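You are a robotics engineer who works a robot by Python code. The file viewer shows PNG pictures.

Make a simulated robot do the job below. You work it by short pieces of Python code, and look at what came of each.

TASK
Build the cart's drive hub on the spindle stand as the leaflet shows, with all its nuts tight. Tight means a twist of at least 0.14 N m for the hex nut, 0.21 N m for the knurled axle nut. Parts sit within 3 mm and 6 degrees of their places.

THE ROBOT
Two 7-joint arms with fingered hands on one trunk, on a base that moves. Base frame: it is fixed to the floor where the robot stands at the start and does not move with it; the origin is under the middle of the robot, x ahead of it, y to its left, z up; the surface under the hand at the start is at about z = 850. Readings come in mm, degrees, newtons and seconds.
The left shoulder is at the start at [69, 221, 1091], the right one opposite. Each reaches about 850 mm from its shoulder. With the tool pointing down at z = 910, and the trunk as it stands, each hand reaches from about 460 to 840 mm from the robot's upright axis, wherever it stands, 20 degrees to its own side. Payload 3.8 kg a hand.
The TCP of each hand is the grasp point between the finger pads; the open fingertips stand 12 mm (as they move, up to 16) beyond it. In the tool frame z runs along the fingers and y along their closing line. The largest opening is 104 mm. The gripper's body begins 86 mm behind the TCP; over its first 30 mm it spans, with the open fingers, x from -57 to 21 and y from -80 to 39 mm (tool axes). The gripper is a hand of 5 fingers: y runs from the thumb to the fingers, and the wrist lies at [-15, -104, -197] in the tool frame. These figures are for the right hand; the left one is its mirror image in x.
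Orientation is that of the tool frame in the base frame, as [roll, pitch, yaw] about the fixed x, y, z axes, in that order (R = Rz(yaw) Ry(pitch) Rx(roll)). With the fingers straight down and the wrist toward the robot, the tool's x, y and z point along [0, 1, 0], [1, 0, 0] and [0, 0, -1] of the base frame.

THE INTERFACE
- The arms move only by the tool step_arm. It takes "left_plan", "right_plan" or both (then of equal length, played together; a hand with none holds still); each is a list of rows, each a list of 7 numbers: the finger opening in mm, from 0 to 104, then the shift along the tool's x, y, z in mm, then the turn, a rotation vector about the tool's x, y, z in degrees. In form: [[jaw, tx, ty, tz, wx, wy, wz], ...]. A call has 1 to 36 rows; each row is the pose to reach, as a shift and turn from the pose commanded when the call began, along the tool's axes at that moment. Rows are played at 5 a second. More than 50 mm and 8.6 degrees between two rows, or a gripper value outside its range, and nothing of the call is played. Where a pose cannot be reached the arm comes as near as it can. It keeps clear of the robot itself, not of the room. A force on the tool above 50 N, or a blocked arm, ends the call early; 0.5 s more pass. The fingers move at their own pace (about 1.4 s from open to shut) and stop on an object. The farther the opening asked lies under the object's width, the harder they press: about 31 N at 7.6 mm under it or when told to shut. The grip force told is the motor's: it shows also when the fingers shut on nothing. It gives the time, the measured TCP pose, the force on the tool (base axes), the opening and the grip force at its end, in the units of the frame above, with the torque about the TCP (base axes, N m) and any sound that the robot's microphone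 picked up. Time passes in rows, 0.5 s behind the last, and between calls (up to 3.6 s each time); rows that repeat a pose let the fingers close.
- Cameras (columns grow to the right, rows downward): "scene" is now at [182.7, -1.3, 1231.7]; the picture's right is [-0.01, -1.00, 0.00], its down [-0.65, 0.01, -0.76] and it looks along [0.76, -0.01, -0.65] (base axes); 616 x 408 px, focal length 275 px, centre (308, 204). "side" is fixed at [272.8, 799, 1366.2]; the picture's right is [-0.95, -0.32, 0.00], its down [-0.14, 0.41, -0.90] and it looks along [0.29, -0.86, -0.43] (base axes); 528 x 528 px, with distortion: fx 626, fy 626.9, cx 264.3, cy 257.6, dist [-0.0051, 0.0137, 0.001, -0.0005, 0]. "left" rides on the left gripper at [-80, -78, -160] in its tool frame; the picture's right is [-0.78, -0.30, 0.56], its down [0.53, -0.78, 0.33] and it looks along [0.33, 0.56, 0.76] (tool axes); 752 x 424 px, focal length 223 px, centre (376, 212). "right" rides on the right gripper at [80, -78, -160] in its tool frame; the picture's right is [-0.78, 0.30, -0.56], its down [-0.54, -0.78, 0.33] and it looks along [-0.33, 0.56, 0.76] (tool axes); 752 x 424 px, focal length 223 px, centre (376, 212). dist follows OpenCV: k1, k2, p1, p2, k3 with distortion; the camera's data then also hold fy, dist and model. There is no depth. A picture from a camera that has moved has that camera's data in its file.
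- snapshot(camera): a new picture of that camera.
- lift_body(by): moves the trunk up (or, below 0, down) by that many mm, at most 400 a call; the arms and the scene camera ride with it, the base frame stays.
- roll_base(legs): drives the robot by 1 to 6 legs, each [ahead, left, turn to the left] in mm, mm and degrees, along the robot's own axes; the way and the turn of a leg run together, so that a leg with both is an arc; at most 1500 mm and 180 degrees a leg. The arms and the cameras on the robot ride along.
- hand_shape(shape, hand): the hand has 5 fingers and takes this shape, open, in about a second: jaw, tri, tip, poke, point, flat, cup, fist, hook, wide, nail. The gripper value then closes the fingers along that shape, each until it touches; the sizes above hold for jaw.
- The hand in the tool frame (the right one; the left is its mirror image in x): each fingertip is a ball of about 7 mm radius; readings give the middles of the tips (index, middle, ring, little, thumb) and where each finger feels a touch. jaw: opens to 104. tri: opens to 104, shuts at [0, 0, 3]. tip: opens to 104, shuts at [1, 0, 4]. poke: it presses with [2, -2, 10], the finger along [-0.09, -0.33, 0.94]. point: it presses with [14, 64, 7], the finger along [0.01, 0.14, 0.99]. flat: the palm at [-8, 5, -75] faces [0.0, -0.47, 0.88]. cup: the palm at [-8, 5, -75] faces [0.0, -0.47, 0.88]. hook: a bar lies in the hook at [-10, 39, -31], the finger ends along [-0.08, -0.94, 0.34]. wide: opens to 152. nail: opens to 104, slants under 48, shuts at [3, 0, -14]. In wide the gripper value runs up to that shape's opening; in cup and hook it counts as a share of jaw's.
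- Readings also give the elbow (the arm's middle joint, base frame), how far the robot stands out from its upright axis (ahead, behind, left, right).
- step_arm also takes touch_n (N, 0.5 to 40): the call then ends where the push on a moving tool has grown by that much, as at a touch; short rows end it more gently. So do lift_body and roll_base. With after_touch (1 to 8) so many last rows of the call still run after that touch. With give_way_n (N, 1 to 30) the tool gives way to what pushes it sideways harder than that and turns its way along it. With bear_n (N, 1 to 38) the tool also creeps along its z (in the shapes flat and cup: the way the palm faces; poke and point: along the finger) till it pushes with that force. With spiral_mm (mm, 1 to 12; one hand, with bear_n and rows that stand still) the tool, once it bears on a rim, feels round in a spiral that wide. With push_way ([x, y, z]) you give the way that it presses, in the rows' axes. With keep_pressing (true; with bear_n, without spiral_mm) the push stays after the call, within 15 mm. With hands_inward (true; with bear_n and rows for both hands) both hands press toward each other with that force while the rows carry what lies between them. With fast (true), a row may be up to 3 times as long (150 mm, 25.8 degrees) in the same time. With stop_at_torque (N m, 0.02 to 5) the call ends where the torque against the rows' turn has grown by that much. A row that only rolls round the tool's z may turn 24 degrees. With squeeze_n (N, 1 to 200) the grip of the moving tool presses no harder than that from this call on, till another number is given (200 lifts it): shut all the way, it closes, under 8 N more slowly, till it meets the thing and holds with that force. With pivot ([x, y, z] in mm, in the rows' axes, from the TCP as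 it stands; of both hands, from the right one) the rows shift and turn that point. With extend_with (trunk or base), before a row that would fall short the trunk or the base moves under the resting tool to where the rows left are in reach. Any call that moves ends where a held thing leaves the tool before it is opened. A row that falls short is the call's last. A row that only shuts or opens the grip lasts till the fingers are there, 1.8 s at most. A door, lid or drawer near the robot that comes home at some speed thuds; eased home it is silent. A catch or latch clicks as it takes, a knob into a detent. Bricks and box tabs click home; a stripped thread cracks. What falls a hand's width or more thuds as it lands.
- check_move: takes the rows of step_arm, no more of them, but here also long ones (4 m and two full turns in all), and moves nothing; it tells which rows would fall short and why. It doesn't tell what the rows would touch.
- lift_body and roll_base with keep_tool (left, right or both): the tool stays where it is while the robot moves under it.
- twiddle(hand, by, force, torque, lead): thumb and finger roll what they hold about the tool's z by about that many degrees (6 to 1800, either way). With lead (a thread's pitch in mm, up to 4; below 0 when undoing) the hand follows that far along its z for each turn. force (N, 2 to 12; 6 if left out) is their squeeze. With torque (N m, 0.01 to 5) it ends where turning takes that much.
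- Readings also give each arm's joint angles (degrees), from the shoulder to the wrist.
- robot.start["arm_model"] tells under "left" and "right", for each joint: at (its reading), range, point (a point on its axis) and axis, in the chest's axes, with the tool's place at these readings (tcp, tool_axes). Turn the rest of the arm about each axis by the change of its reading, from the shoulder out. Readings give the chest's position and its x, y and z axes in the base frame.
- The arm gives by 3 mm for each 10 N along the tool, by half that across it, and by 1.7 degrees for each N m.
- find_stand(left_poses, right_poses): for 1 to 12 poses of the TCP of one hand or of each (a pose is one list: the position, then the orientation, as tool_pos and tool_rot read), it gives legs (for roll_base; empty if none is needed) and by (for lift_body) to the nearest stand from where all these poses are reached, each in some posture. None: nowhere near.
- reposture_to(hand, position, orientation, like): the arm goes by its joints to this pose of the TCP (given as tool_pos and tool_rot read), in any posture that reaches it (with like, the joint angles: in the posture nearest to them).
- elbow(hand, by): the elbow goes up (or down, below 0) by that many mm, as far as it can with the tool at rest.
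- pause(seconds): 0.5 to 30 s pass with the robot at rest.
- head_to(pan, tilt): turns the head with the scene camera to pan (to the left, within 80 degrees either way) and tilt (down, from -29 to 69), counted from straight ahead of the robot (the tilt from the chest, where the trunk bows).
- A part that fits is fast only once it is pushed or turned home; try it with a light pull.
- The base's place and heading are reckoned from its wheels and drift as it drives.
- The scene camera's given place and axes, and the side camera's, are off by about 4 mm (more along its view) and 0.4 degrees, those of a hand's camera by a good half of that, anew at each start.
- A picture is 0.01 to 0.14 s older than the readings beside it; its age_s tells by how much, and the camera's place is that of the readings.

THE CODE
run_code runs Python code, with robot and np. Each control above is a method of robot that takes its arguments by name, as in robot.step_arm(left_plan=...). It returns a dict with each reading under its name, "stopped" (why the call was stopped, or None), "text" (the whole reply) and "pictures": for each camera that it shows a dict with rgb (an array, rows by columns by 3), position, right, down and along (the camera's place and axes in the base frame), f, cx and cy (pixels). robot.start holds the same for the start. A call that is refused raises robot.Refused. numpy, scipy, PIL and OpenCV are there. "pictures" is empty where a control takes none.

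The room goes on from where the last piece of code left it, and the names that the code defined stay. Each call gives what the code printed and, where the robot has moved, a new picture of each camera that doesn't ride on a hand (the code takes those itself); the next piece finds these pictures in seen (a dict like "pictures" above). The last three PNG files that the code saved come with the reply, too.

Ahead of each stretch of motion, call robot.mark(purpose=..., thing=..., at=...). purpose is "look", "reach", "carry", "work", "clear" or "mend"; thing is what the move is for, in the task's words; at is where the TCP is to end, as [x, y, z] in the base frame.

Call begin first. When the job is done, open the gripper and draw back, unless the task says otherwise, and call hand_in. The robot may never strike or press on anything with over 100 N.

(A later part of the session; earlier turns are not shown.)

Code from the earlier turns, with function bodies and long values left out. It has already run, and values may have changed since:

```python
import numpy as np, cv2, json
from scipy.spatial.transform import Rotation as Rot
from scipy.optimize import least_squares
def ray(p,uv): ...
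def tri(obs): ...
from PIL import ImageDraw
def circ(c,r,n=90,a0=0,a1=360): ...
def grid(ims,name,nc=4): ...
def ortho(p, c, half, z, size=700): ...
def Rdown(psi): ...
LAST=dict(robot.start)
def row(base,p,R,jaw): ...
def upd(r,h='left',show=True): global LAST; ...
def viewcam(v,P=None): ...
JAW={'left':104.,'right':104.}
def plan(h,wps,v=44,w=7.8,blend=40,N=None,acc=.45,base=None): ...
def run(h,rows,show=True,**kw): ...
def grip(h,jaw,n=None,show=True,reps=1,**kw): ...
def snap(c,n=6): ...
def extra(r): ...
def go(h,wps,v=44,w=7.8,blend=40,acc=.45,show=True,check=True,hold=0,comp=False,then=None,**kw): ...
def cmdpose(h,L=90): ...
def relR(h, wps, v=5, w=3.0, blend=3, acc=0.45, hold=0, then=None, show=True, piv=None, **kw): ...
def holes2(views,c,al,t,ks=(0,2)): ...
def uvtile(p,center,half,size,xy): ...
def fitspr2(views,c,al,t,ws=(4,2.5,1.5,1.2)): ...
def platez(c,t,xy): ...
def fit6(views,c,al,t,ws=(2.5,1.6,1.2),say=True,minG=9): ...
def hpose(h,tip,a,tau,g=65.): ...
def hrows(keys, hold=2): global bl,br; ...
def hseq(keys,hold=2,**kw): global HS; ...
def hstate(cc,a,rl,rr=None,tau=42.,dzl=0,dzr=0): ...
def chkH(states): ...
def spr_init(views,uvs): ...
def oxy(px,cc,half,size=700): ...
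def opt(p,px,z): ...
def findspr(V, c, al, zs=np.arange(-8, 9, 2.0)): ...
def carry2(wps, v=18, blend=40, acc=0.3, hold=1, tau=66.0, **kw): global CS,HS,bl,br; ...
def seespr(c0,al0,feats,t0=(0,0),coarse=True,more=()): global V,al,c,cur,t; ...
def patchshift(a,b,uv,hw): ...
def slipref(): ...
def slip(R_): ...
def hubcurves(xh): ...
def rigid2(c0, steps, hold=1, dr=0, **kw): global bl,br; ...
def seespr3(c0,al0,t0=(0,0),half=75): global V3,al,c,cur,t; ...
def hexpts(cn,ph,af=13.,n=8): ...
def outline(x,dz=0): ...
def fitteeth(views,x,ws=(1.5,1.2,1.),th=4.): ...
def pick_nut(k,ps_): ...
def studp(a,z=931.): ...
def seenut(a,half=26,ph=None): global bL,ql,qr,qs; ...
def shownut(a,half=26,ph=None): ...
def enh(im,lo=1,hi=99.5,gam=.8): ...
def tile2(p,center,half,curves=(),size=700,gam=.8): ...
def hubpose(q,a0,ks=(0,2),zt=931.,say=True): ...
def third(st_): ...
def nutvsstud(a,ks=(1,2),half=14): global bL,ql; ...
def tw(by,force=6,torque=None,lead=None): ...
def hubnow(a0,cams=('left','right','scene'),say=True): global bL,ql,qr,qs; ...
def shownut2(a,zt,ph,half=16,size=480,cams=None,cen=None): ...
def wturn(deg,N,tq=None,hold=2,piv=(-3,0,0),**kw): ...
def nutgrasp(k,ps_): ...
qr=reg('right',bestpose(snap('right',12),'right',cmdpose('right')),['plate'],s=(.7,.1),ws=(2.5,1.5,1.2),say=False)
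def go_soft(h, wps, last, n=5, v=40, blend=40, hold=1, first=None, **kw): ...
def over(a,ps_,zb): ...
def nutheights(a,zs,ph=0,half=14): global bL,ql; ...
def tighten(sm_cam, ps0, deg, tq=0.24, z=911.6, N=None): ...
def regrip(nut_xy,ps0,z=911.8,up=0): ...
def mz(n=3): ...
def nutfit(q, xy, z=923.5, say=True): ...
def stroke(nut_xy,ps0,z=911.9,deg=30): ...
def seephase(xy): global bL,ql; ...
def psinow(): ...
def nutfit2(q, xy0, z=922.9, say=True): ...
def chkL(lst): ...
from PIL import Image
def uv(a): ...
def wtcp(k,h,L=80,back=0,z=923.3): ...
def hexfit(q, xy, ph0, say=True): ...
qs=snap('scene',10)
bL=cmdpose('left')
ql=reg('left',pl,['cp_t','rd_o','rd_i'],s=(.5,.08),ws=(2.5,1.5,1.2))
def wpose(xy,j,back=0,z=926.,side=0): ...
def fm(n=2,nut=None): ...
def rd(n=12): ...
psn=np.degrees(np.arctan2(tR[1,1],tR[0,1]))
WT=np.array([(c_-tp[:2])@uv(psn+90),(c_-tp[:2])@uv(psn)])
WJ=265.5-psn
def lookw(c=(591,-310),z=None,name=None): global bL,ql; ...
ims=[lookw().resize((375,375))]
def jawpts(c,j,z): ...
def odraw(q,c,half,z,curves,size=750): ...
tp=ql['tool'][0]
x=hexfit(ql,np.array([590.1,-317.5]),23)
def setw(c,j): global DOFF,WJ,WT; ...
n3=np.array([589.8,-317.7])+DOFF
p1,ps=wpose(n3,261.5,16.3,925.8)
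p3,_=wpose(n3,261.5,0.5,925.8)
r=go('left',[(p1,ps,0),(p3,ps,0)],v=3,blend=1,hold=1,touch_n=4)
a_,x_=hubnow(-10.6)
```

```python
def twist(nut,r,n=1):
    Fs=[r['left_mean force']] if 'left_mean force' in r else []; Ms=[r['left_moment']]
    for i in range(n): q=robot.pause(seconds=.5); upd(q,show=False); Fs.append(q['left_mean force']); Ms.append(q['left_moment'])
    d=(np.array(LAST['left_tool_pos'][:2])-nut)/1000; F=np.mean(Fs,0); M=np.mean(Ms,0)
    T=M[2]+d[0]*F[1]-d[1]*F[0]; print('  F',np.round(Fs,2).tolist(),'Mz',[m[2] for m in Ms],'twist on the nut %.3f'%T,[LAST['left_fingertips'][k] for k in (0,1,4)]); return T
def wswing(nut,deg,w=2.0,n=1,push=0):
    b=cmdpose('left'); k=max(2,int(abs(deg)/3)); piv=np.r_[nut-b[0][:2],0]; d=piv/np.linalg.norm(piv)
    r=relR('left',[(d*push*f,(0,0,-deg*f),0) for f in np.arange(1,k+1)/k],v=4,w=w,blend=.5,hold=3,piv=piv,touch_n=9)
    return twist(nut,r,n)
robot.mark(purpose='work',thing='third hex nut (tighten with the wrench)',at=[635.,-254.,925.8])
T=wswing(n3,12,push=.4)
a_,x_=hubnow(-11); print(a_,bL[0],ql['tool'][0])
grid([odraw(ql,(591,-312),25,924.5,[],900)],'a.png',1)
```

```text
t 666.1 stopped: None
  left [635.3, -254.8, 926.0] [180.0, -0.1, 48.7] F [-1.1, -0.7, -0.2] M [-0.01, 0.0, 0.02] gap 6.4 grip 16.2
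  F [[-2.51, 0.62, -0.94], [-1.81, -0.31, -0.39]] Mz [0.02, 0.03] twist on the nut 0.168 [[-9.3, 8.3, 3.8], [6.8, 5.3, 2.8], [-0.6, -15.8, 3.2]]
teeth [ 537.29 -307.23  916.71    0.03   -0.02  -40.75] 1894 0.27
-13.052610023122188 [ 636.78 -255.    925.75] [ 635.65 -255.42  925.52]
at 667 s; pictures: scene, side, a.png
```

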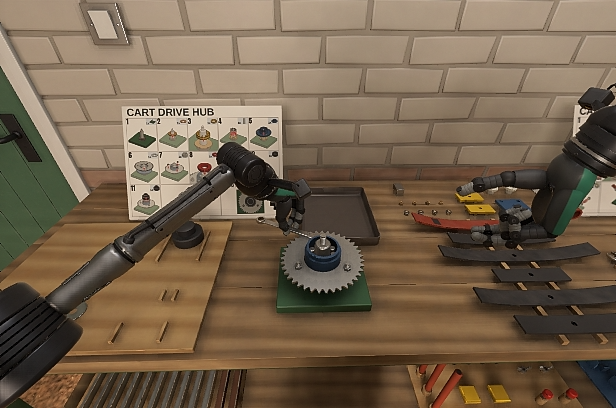

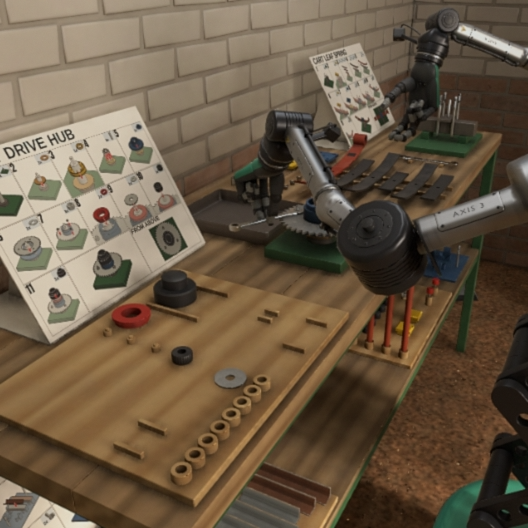

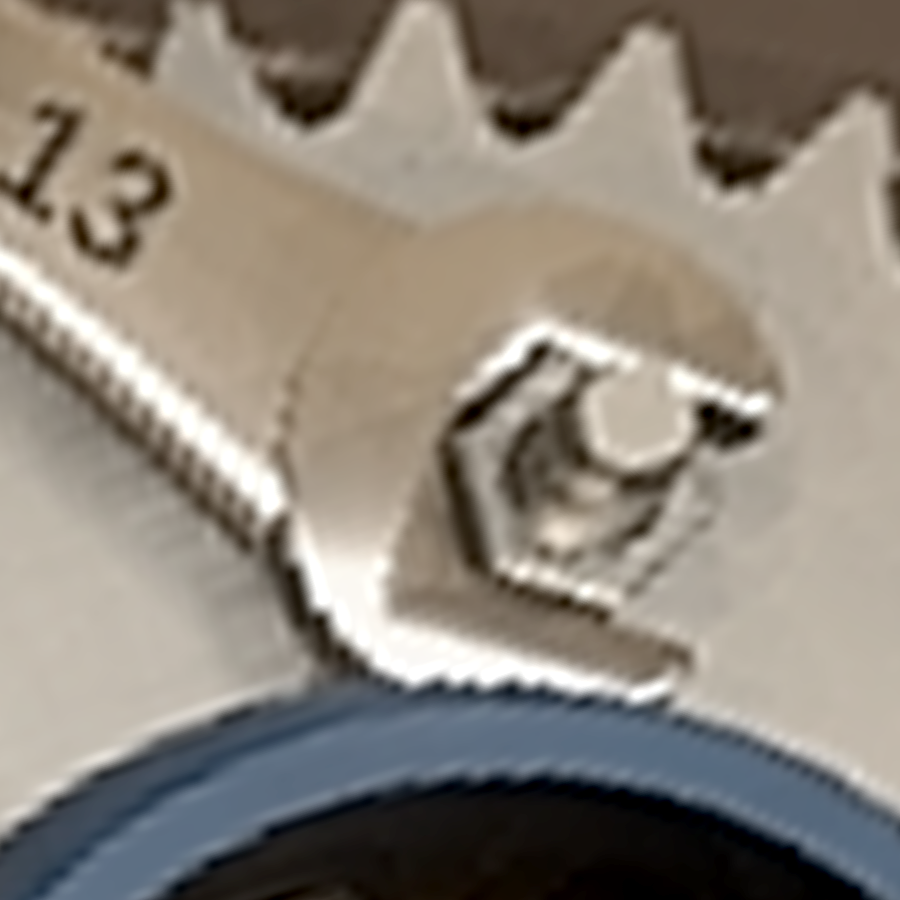

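```python
n3=np.array([537.3,-307.2])+54.3*uv(-13.05)+DOFF; print(n3)
T=wswing(n3,12,push=0)
a_,x_=hubnow(-13); print(a_,bL[0],ql['tool'][0])
grid([odraw(ql,(591,-316),25,924.5,[],900)],'a.png',1)
```

```text
[ 590.52 -319.34]
t 669.2 stopped: None
  left [647.6, -267.1, 926.6] [180.0, 0.3, 36.6] F [-3.0, -0.5, -0.9] M [0.0, 0.0, 0.02] gap 6.4 grip 15.6
  F [[-3.47, -0.39, -0.46], [-3.03, -0.6, -1.01]] Mz [0.02, 0.04] twist on the nut 0.172 [[-9.8, 9.1, 3.7], [6.8, 5.3, 2.8], [-1.5, -15.4, 3.5]]
teeth [ 538.83 -306.75  918.01    0.35   -0.11  -43.91] 1639 0.21
-16.205467774218906 [ 649.13 -266.08  925.56] [ 647.97 -267.36  926.35]
at 670 s; pictures: scene, side, a.png
```

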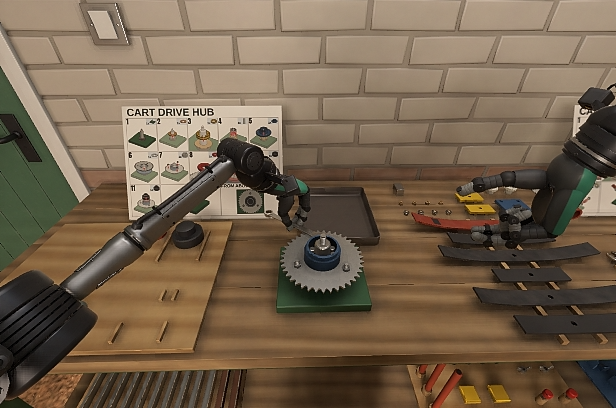

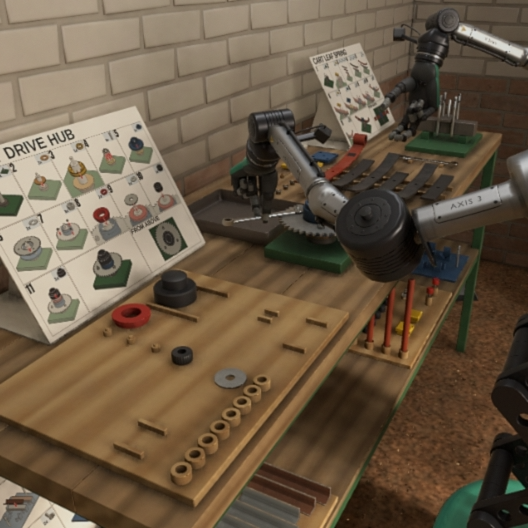

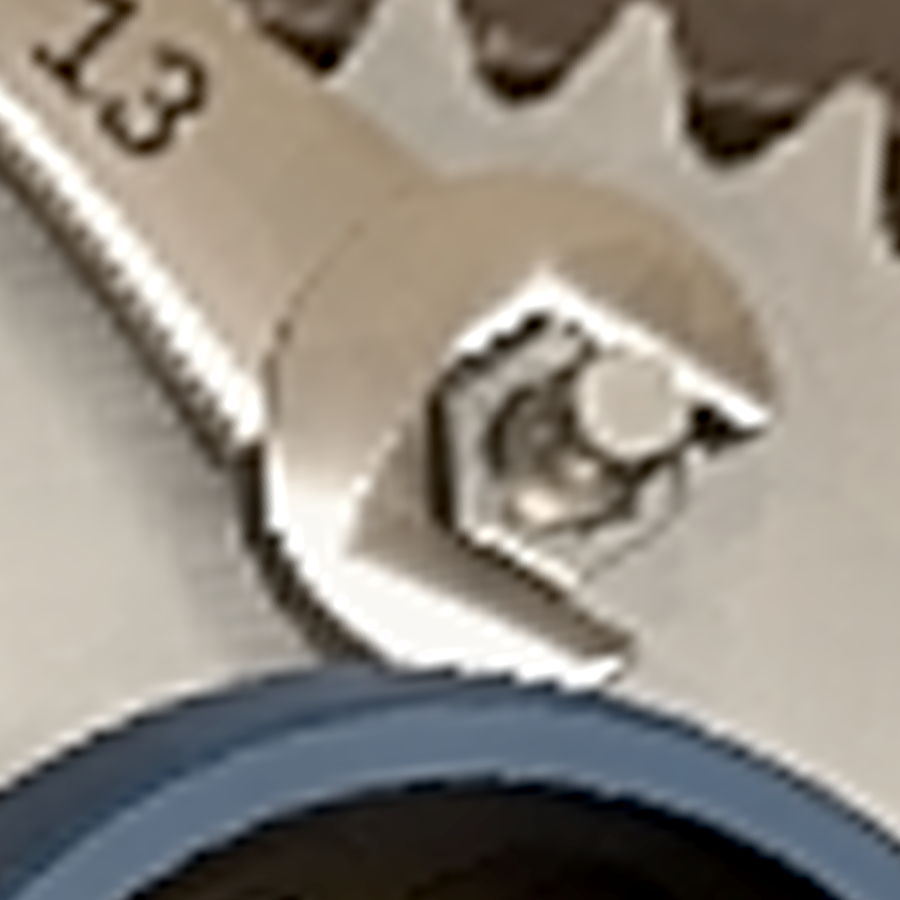

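```python
b0=cmdpose('left'); print(chkL([(wpose(n3,WJ-70,0,925.7)[0],-70),(wpose(n3,WJ-85,0,925.7)[0],-85)])[:300])
n3=np.array([590.9,-321.0]); nq=np.array([590.9,-321.9])
T=wswing(n3,14,push=-0.5)
a_,x_=hubnow(-16); print(a_,bL[0],ql['tool'][0]); nq=x_[:2]+54.3*uv(a_); print(nq)
x=hexfit(ql,nq,55); 
grid([odraw(ql,(591,-320),25,924.5,[hexpts(np.r_[x[:2],922.9],x[2],n=3)],900)],'a.png',1)
```

```text
every row is in reach
t 672.6 stopped: None
  left [657.4, -284.0, 926.7] [179.8, 0.2, 22.7] F [-7.2, -0.8, -0.9] M [0.01, 0.0, 0.04] gap 7.2 grip 15.9
  F [[-6.51, -0.14, -0.9], [-6.54, -0.08, -0.63]] Mz [0.04, 0.06] twist on the nut 0.284 [[-9.8, 9.1, 3.7], [9.9, 6.0, 2.8], [-2.2, -14.9, 3.3]]
teeth [ 539.06 -306.32  918.3     0.24   -0.01  -47.77] 1590 0.21
-20.072808083936902 [ 661.   -281.34  925.81] [ 658.81 -283.75  926.71]
[ 590.06 -324.96]
[ 739.09  590.26 -326.16   48.38] [49. 48. 50. 47. 48. 45. 49. 51.]
at 673 s; pictures: scene, side, a.png
```

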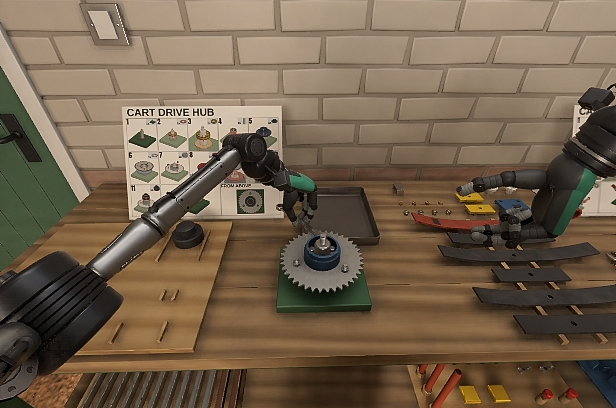

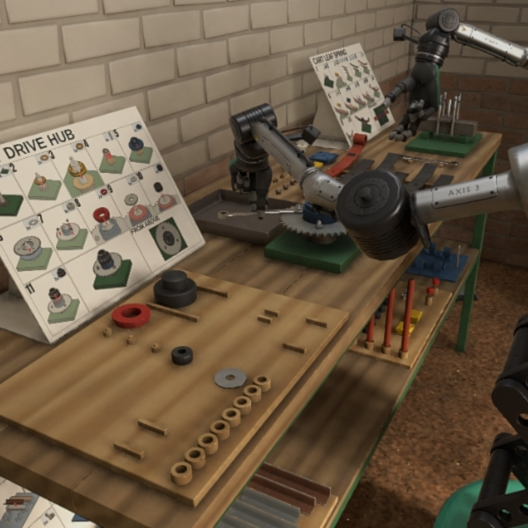

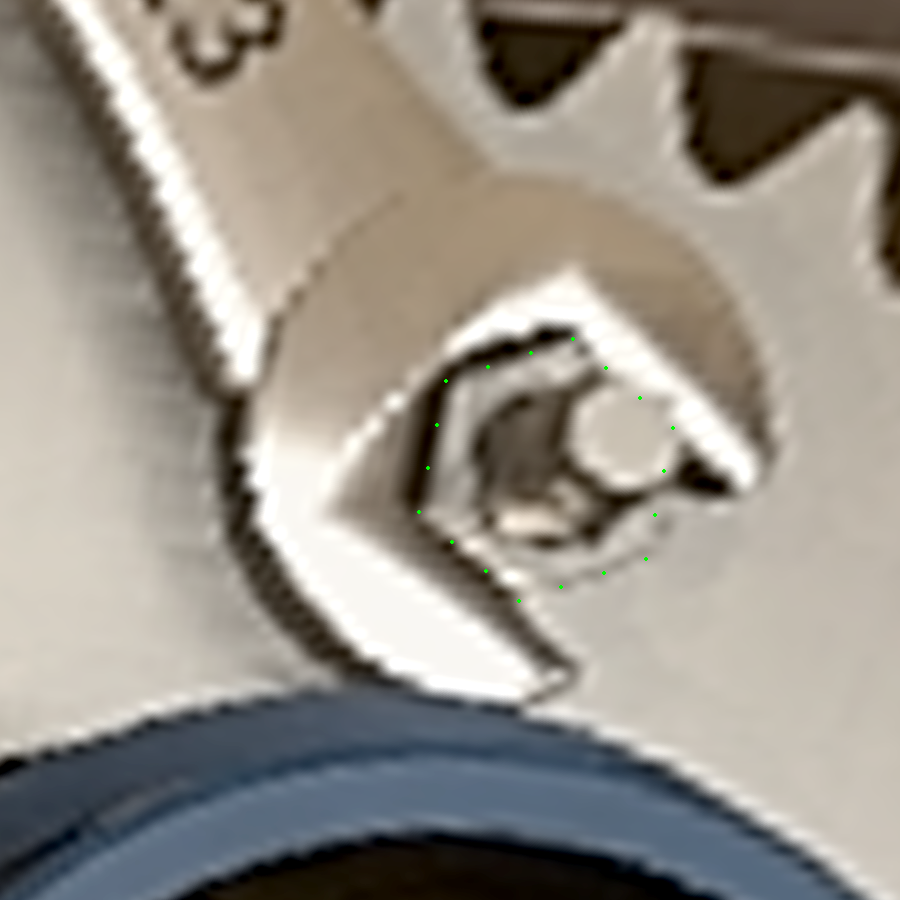

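```python
nq=np.array([590.3,-326.0]); jn=229.
pA,psA=wpose(nq,jn,0.8,926.0); pB,_=wpose(nq,jn,17,926.5); print(bL[0],psinow(),pA,psA)
hc=np.array([538.5,-306.6]); n2=hc+54.0*uv(99.9); j2=236.1
pC,psC=wpose(hc+68*uv(20),232,0,932); pD,psD=wpose(hc+68*uv(55),235,0,932); pE,psE=wpose(n2,j2,23,930); pF,_=wpose(n2,j2,20,926.0)
print(pC,pD,pE,pF,psE)
robot.mark(purpose='carry',thing='wrench to the second hex nut',at=[float(v) for v in pF])
b=cmdpose('left'); JAW['left']=0
rows=[row(b,b[0]+(pA-b[0])*f,Rdown(psinow()+(psA-psinow())*f),0) for f in (.5,1)]
rows+=[row(b,pA+(pB-pA)*f,Rdown(psA),0) for f in (.1,.3,.6,1)]
tail=plan('left',[(pC,psC,0),(pD,psD,0),(pE,psE,0),(pF,psE,0)],v=20,blend=12,base=(pB,Rdown(psA)))
for t_ in tail:
    R_=Rdown(psA); rows.append(row(b,pB+R_@np.array(t_[1:4]),R_@Rot.from_rotvec(np.radians(t_[4:])).as_matrix(),0))
rows+=[rows[-1]]
print(len(rows),robot.check_move(left_plan=rows)['text'][:200]); print(np.round(rows,1))
```

```text
[ 661.   -281.34  925.81] -67.29947639670529 [ 656.34 -283.32  926.  ] -61.71862251415911
[ 665.63 -237.9   932.  ] [ 638.27 -202.21  932.  ] [ 601.86 -184.47  930.  ] [ 600.19 -186.96  926.  ] -54.618622514159114
16 every row is in reach
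left fingertips at the last pose, as now bent (base frame): [[597.0, -200.0, 922.0], [612.0, -186.0, 923.0], [618.0, -168.0, 991.0], [627.0, -162.0, 997.0], [590.0, -176.0, 923.0
[[   0.    -2.5    0.    -0.1    0.    -0.1   -2.8]
 [   0.    -5.1    0.    -0.2    0.    -0.1   -5.6]
 [   0.    -3.6   -0.7   -0.2    0.    -0.1   -5.6]
 [   0.    -0.7   -2.1   -0.3    0.    -0.1   -5.6]
 [   0.     3.7   -4.3   -0.5    0.    -0.1   -5.6]
 [   0.     9.5   -7.1   -0.7    0.    -0.1   -5.6]
 [   0.    10.9  -10.9   -1.4    0.    -0.1   -5.9]
 [   0.    15.   -22.1   -3.3    0.    -0.1   -7. ]
 [   0.    19.3  -39.1   -5.8    0.    -0.    -8.6]
 [   0.    16.2  -56.6   -6.2    0.    -0.    -9.8]
 [   0.    11.5  -73.9   -6.2    0.    -0.   -11. ]
 [   0.     2.8  -89.5   -5.7    0.    -0.   -11.8]
 [   0.    -8.9 -102.8   -4.9    0.    -0.   -12.3]
 [   0.   -17.3 -111.2   -3.2    0.    -0.   -12.7]
 [   0.   -19.6 -110.6   -0.3    0.    -0.   -12.7]
 [   0.   -19.6 -110.6   -0.3    0.    -0.   -12.7]]
at 673 s; pictures: scene, side
```

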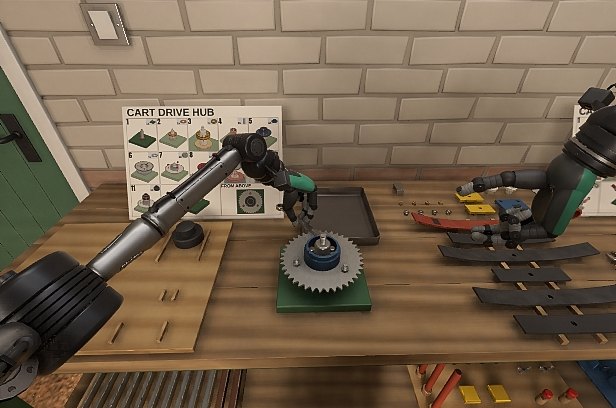

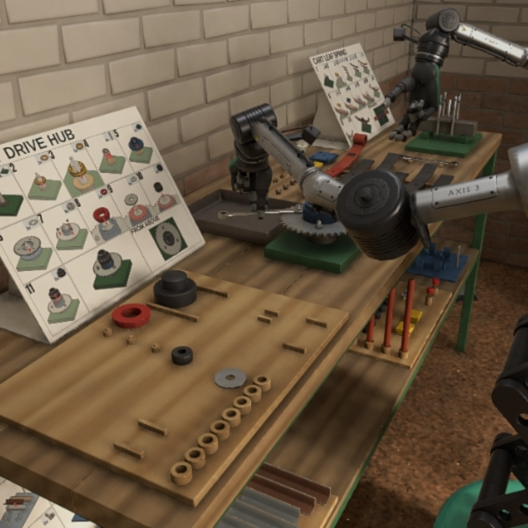

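```python
r=run('left',rows[:6]); extra(r); print(r['left_fingertips'])
if np.linalg.norm(r['left_force'])<2.2:
    r=go('left',[(pC,psC,0),(pD,psD,0),(pE,psE,0),(pF,psE,0)],v=20,blend=12,hold=1)
    print(r['left_fingertips'],r['left_touch'])
a_,x_=hubnow(-19); print(a_,bL[0],ql['tool'][0]); nq=x_[:2]+54.0*uv(a_+120); print(nq)
x=hexfit(ql,nq,56); tp=ql['tool'][0]; psn=psinow(); cj=tp[:2]+WT[0]*uv(psn+90)+WT[1]*uv(psn); print(cj,psn+WJ)
grid([odraw(ql,(535,-244),25,924.5,[jawpts(cj,psn+WJ,924.5),hexpts(np.r_[x[:2],922.9],x[2],n=3)],1000)],'a.png',1)
```

```text
t 675.2 stopped: stopped in row 6 (left hand): the held thing left the tool; the commanded pose is now the measured one
  left [667.5, -271.6, 926.5] [179.7, 0.1, 28.1] F [-0.1, 0.3, 0.0] M [0.02, 0.0, 0.03] gap 0.2 grip 8.3
  >> stopped in row 6 (left hand): the held thing left the tool; the commanded pose is now the measured one
[[-9.3, 4.5, 3.8], [8.8, 3.8, 3.6], [24.1, -6.6, -56.4], [36.1, -8.3, -62.4], [-0.2, -7.4, 3.2]]
  meas-cmd [ 0.27 -1.12 -0.29]
t 678.4 stopped: None
  left [599.5, -186.6, 925.6] [-180.0, 0.0, 35.3] F [0.3, -0.2, -0.2] M [0.0, 0.06, -0.03] gap 0.2 grip 15.5
Traceback (most recent call last):
  File "code178", line 4, in <module>
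    print(r['left_fingertips'],r['left_touch'])
                               ~^^^^^^^^^^^^^^
KeyError: 'left_touch'
at 678 s; pictures: scene, side
```

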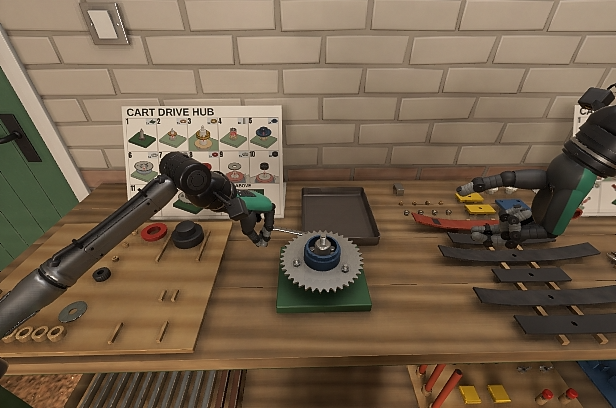

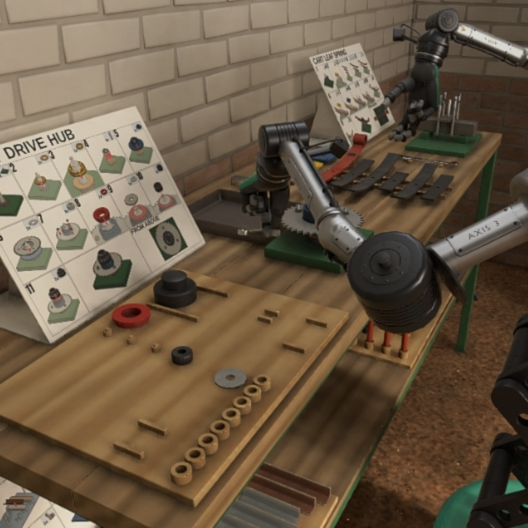

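```python
a_,x_=hubnow(-19); print(a_,bL[0],ql['tool'][0])
sv=viewcam(dict(name='x',cam='side',p=snap('side',12),old=True))
grid([tile2(sv,(630,-270,880),130,(),750),tile2(qs,(630,-270,880),130,(),750),tile2(qr,(630,-270,880),130,(),750),tile2(ql,(630,-270,880),110,(),750)],'a.png',2)
Image.fromarray(ql['rgb']).resize((1504,848),Image.LANCZOS).save('b.png')
Image.fromarray(qr['rgb']).resize((1504,848),Image.LANCZOS).save('c.png')
```

```text
teeth [ 539.06 -304.69  917.77   -0.02   -0.11  -47.32] 1544 0.27
-19.61755617377028 [ 600.03 -187.08  926.16] [ 600.   -186.74  926.14]
at 678 s; pictures: scene, side, a.png, b.png, c.png
```

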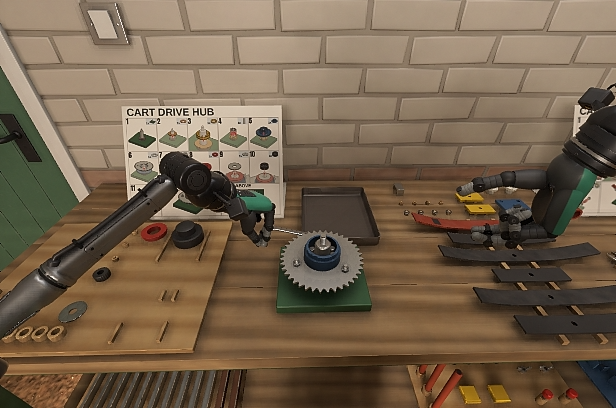

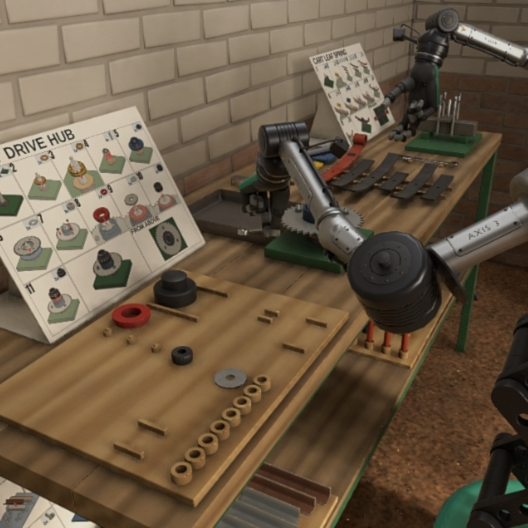

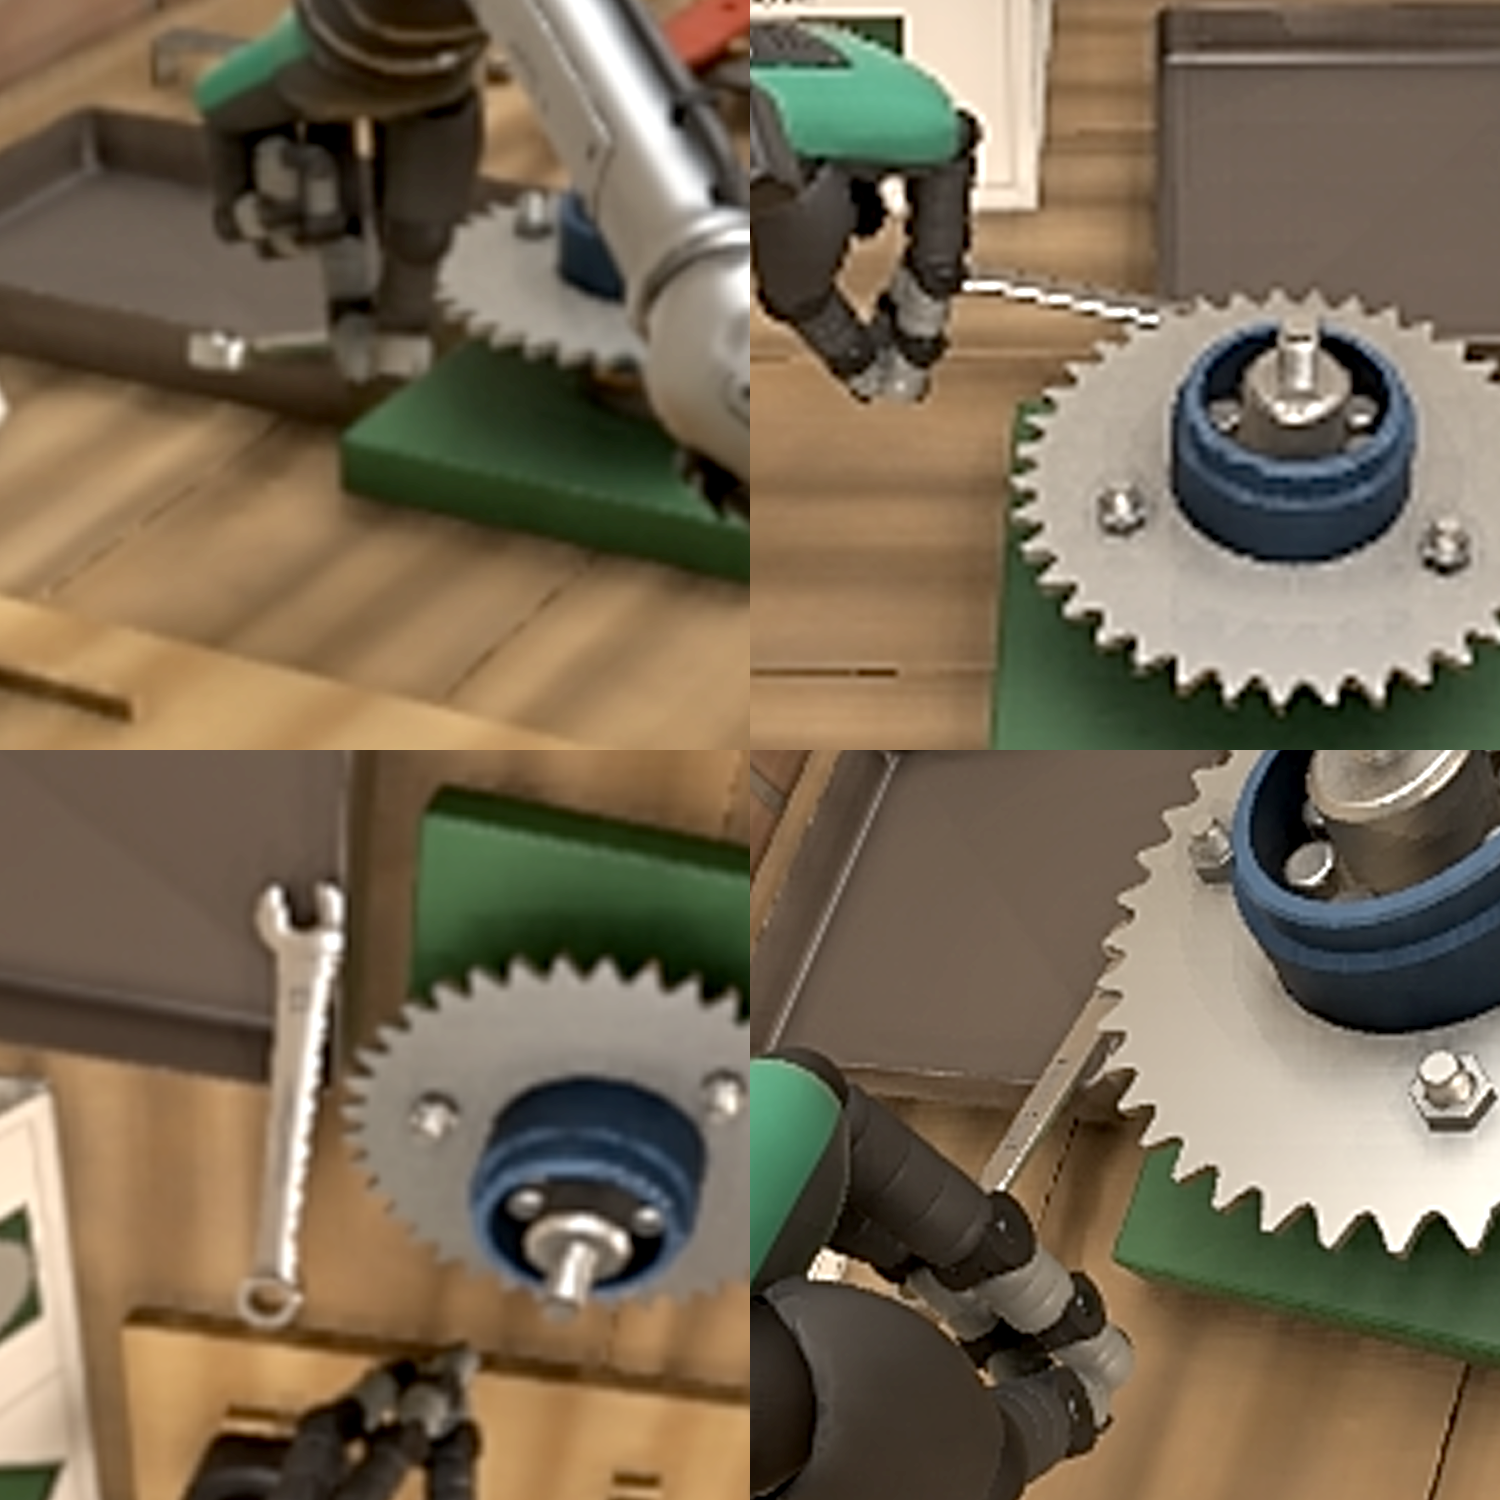

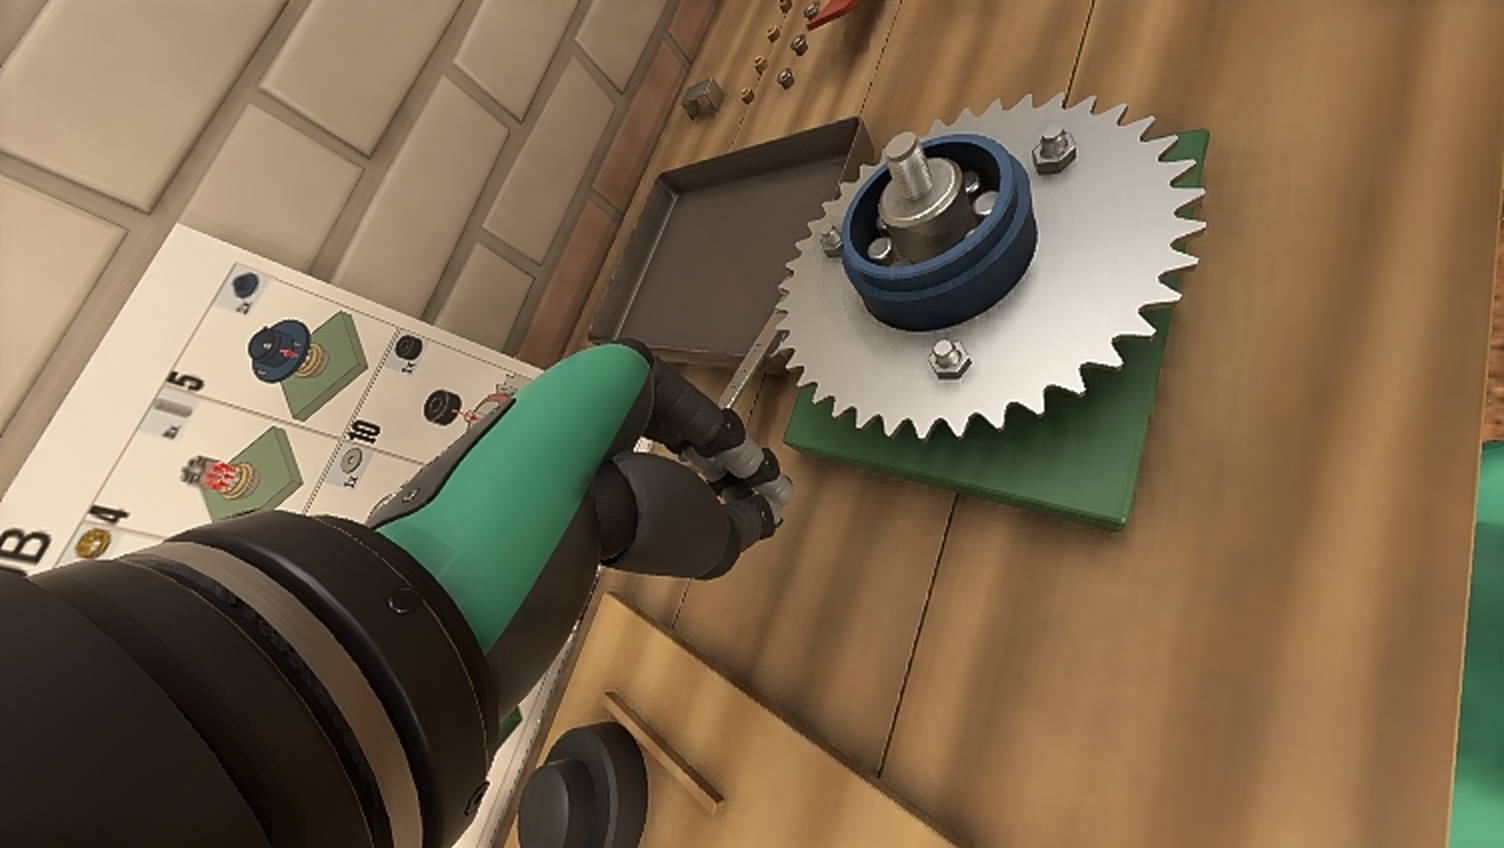

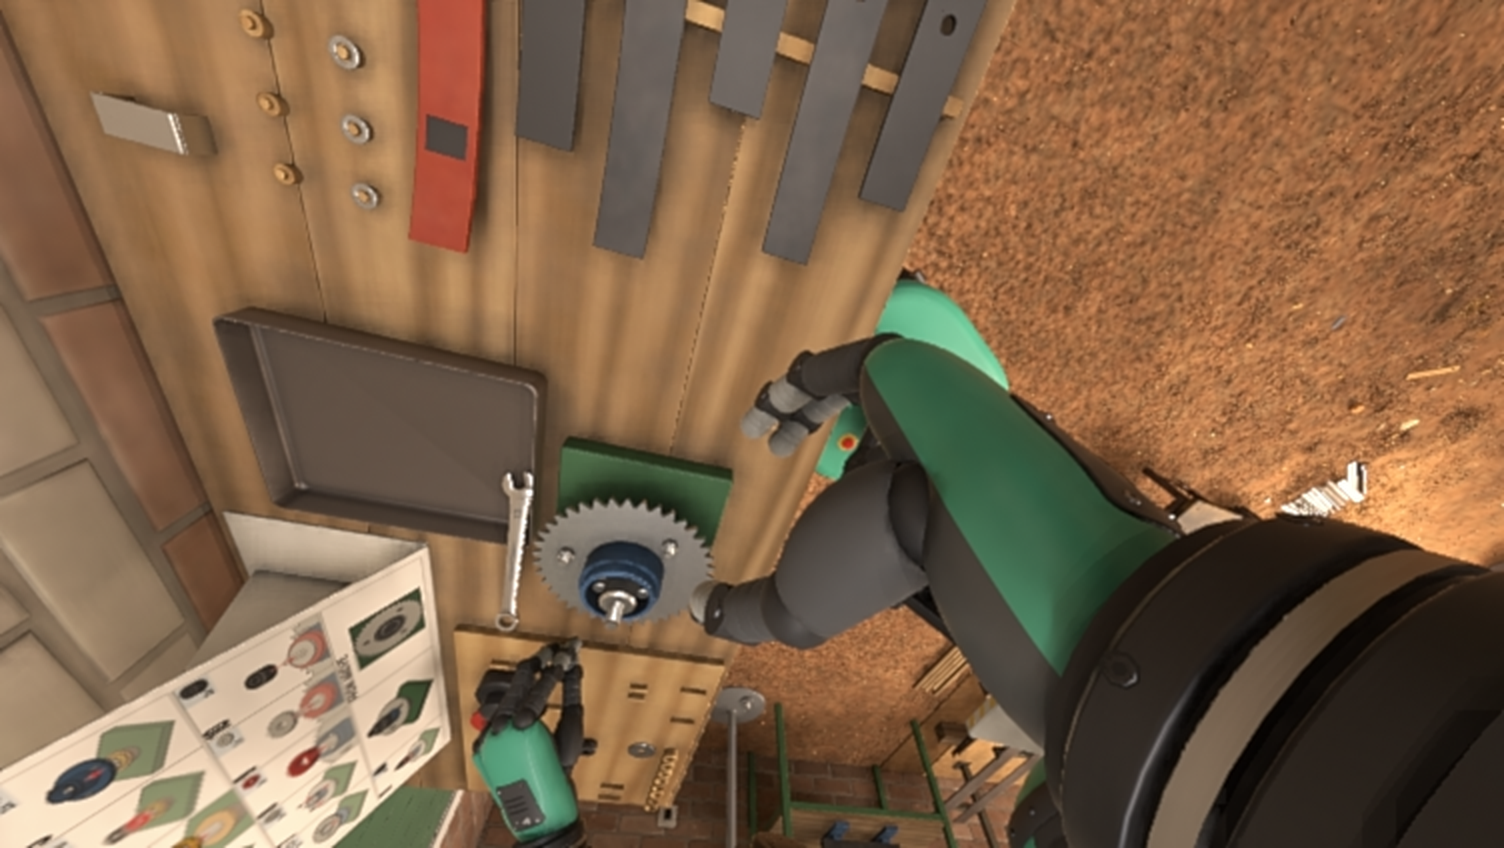

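```python
c0=(630,-270,880)
ring=tri([(qr,uvtile(qr,c0,130,(270,550),750)),(sv,uvtile(sv,c0,130,(217,348),750))]); print(ring)
```

```text
[-70.66  33.17 889.95]
at 678 s; pictures: none, as the robot has not moved
```

```python
ring=tri([(qr,uvtile(qr,c0,130,750,(270,550))),(sv,uvtile(sv,c0,130,750,(217,348)))]); print(ring)
d=ray(qr,uvtile(qr,c0,130,750,(302,160)))
for z in (850,855,860,865,870,875):
    P=qr['position']+d*(z-qr['position'][2])/d[2]; print(P,np.linalg.norm(P-ring))
grid([tile2(qr,ring,25,[circ(ring,10,30)],500),tile2(sv,ring,25,[circ(ring,10,30)],500),tile2(qr,(640,-340,862),25,(),500),tile2(ql,(650,-255,880),45,(),500),tile2(qs,(650,-240,880),45,(),500),tile2(sv,(650,-280,875),55,(),500)],'a.png',3)
```

```text
[ 664.69 -207.73  910.28]
[ 657.03 -344.84  850.  ] 149.9652325688368
[ 654.36 -349.    855.  ] 152.0470237440851
[ 651.69 -353.16  860.  ] 154.4212197610384
[ 649.02 -357.32  865.  ] 157.07456200347323
[ 646.36 -361.48  870.  ] 159.99316290930219
[ 643.69 -365.65  875.  ] 163.16278852699705
at 678 s; pictures: a.png
```

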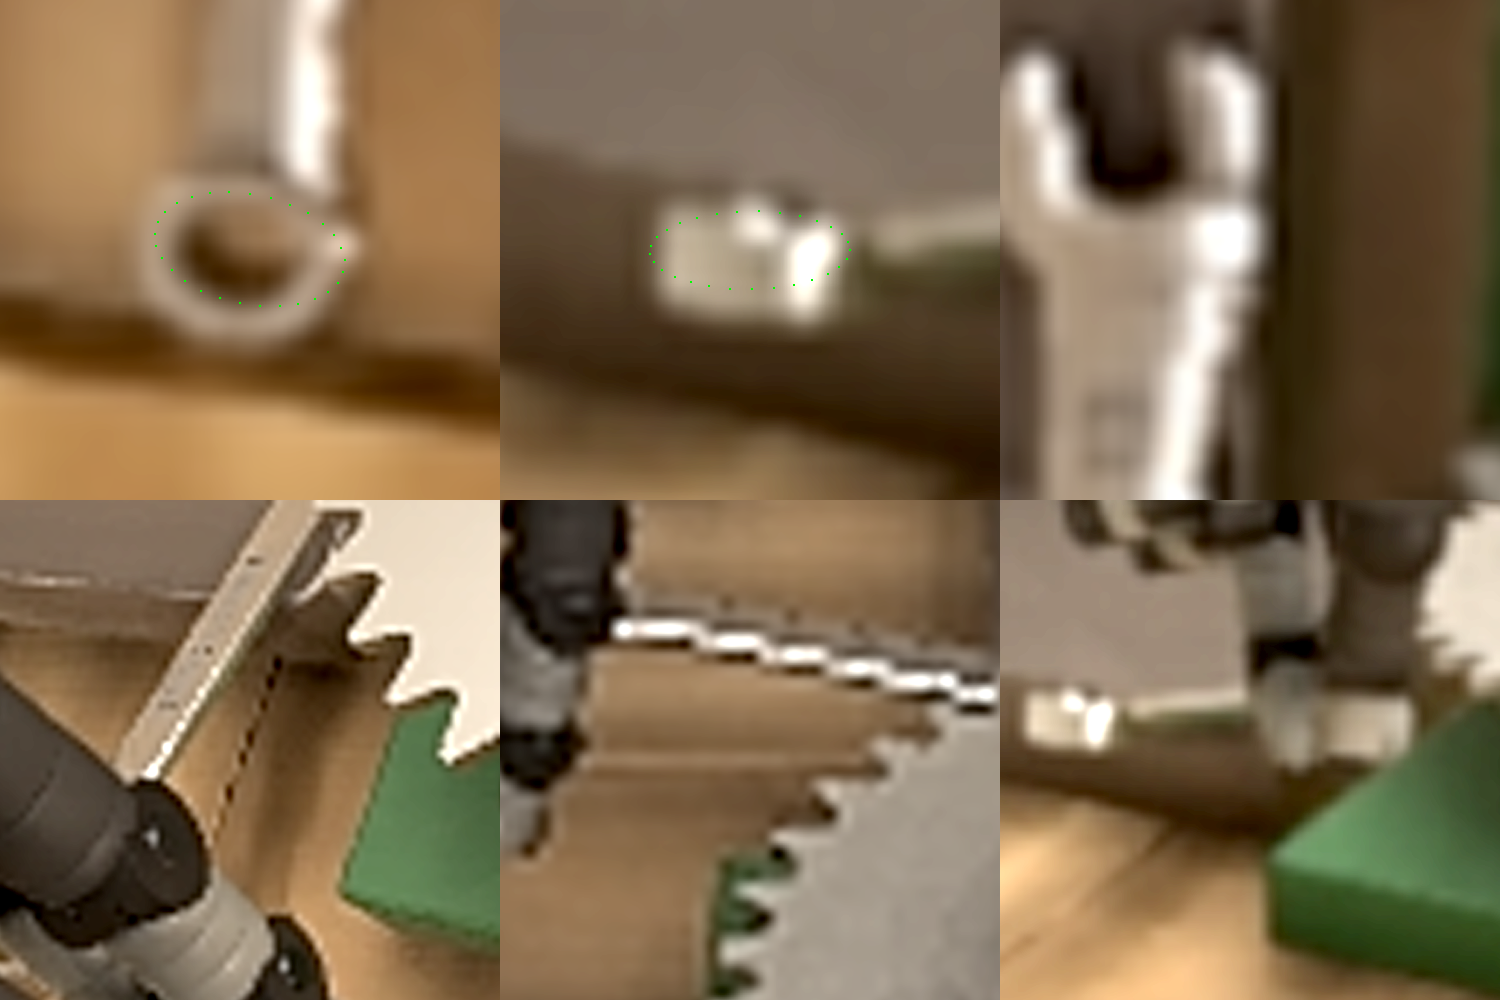

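```python
obs=[(ql,uvtile(ql,(650,-255,880),45,500,(137,257))),(ql,uvtile(ql,(650,-255,880),45,500,(297,12))),
     (qs,uvtile(qs,(650,-240,880),45,500,(120,114))),(qs,uvtile(qs,(650,-240,880),45,500,(490,178))),
     (qr,uvtile(qr,ring,25,500,(262,100))),(qr,uvtile(qr,(640,-340,862),25,500,(125,400)))]
def res(x):
    A=np.array([x[0],-220,x[1]]);B=np.array([x[2],-330,x[3]]); u=(B-A)/np.linalg.norm(B-A); o=[]
    for p,w in obs:
        d=ray(p,w); n=np.cross(d,u); o.append((p['position']-A)@n/np.linalg.norm(n))
    dd=(ring+[0,0,2]-A); dd-=u*(dd@u); return np.r_[o,dd*.4]
s=least_squares(res,[664,905,655,865]); print(s.x,np.round(s.fun,2))
A=np.array([s.x[0],-220,s.x[1]]);B=np.array([s.x[2],-330,s.x[3]]); ux=(A-B)/np.linalg.norm(A-B); print(ux,np.degrees(np.arcsin(ux[2])),np.degrees(np.arctan2(ux[1],ux[0])))
rg=A+ux*((ring-A)@ux); hd=rg-151*ux; print(rg,hd)
uy=np.cross(ux,[0,0,1]); uy/=np.linalg.norm(uy)
def wmodel(hd,ux,uy):
    t=np.linspace(15,140,26)[:,None]; a=np.radians(np.arange(0,360,12))[:,None]
    return [np.r_[hd+t*ux+6*uy,hd+t*ux-6*uy],np.r_[hd+14.7*(np.cos(a)*ux+np.sin(a)*uy),hd+151*ux+10.3*(np.cos(a)*ux+np.sin(a)*uy)]]
cv_=wmodel(hd,ux,uy); cc=hd+80*ux
grid([tile2(qr,cc,85,cv_,750),tile2(ql,cc,60,cv_,750),tile2(qs,cc,80,cv_,750),tile2(sv,cc,80,cv_,750)],'a.png',2)
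```

```text
[663.27 905.8  651.11 869.03] [-0.55  0.4   1.2  -0.4  -0.48  0.06 -0.01 -0.29  0.86]
[0.1  0.94 0.32] 18.376899825304253 83.69232330859113
[ 664.64 -207.61  909.94] [ 648.9  -350.05  862.33]
at 678 s; pictures: a.png
```

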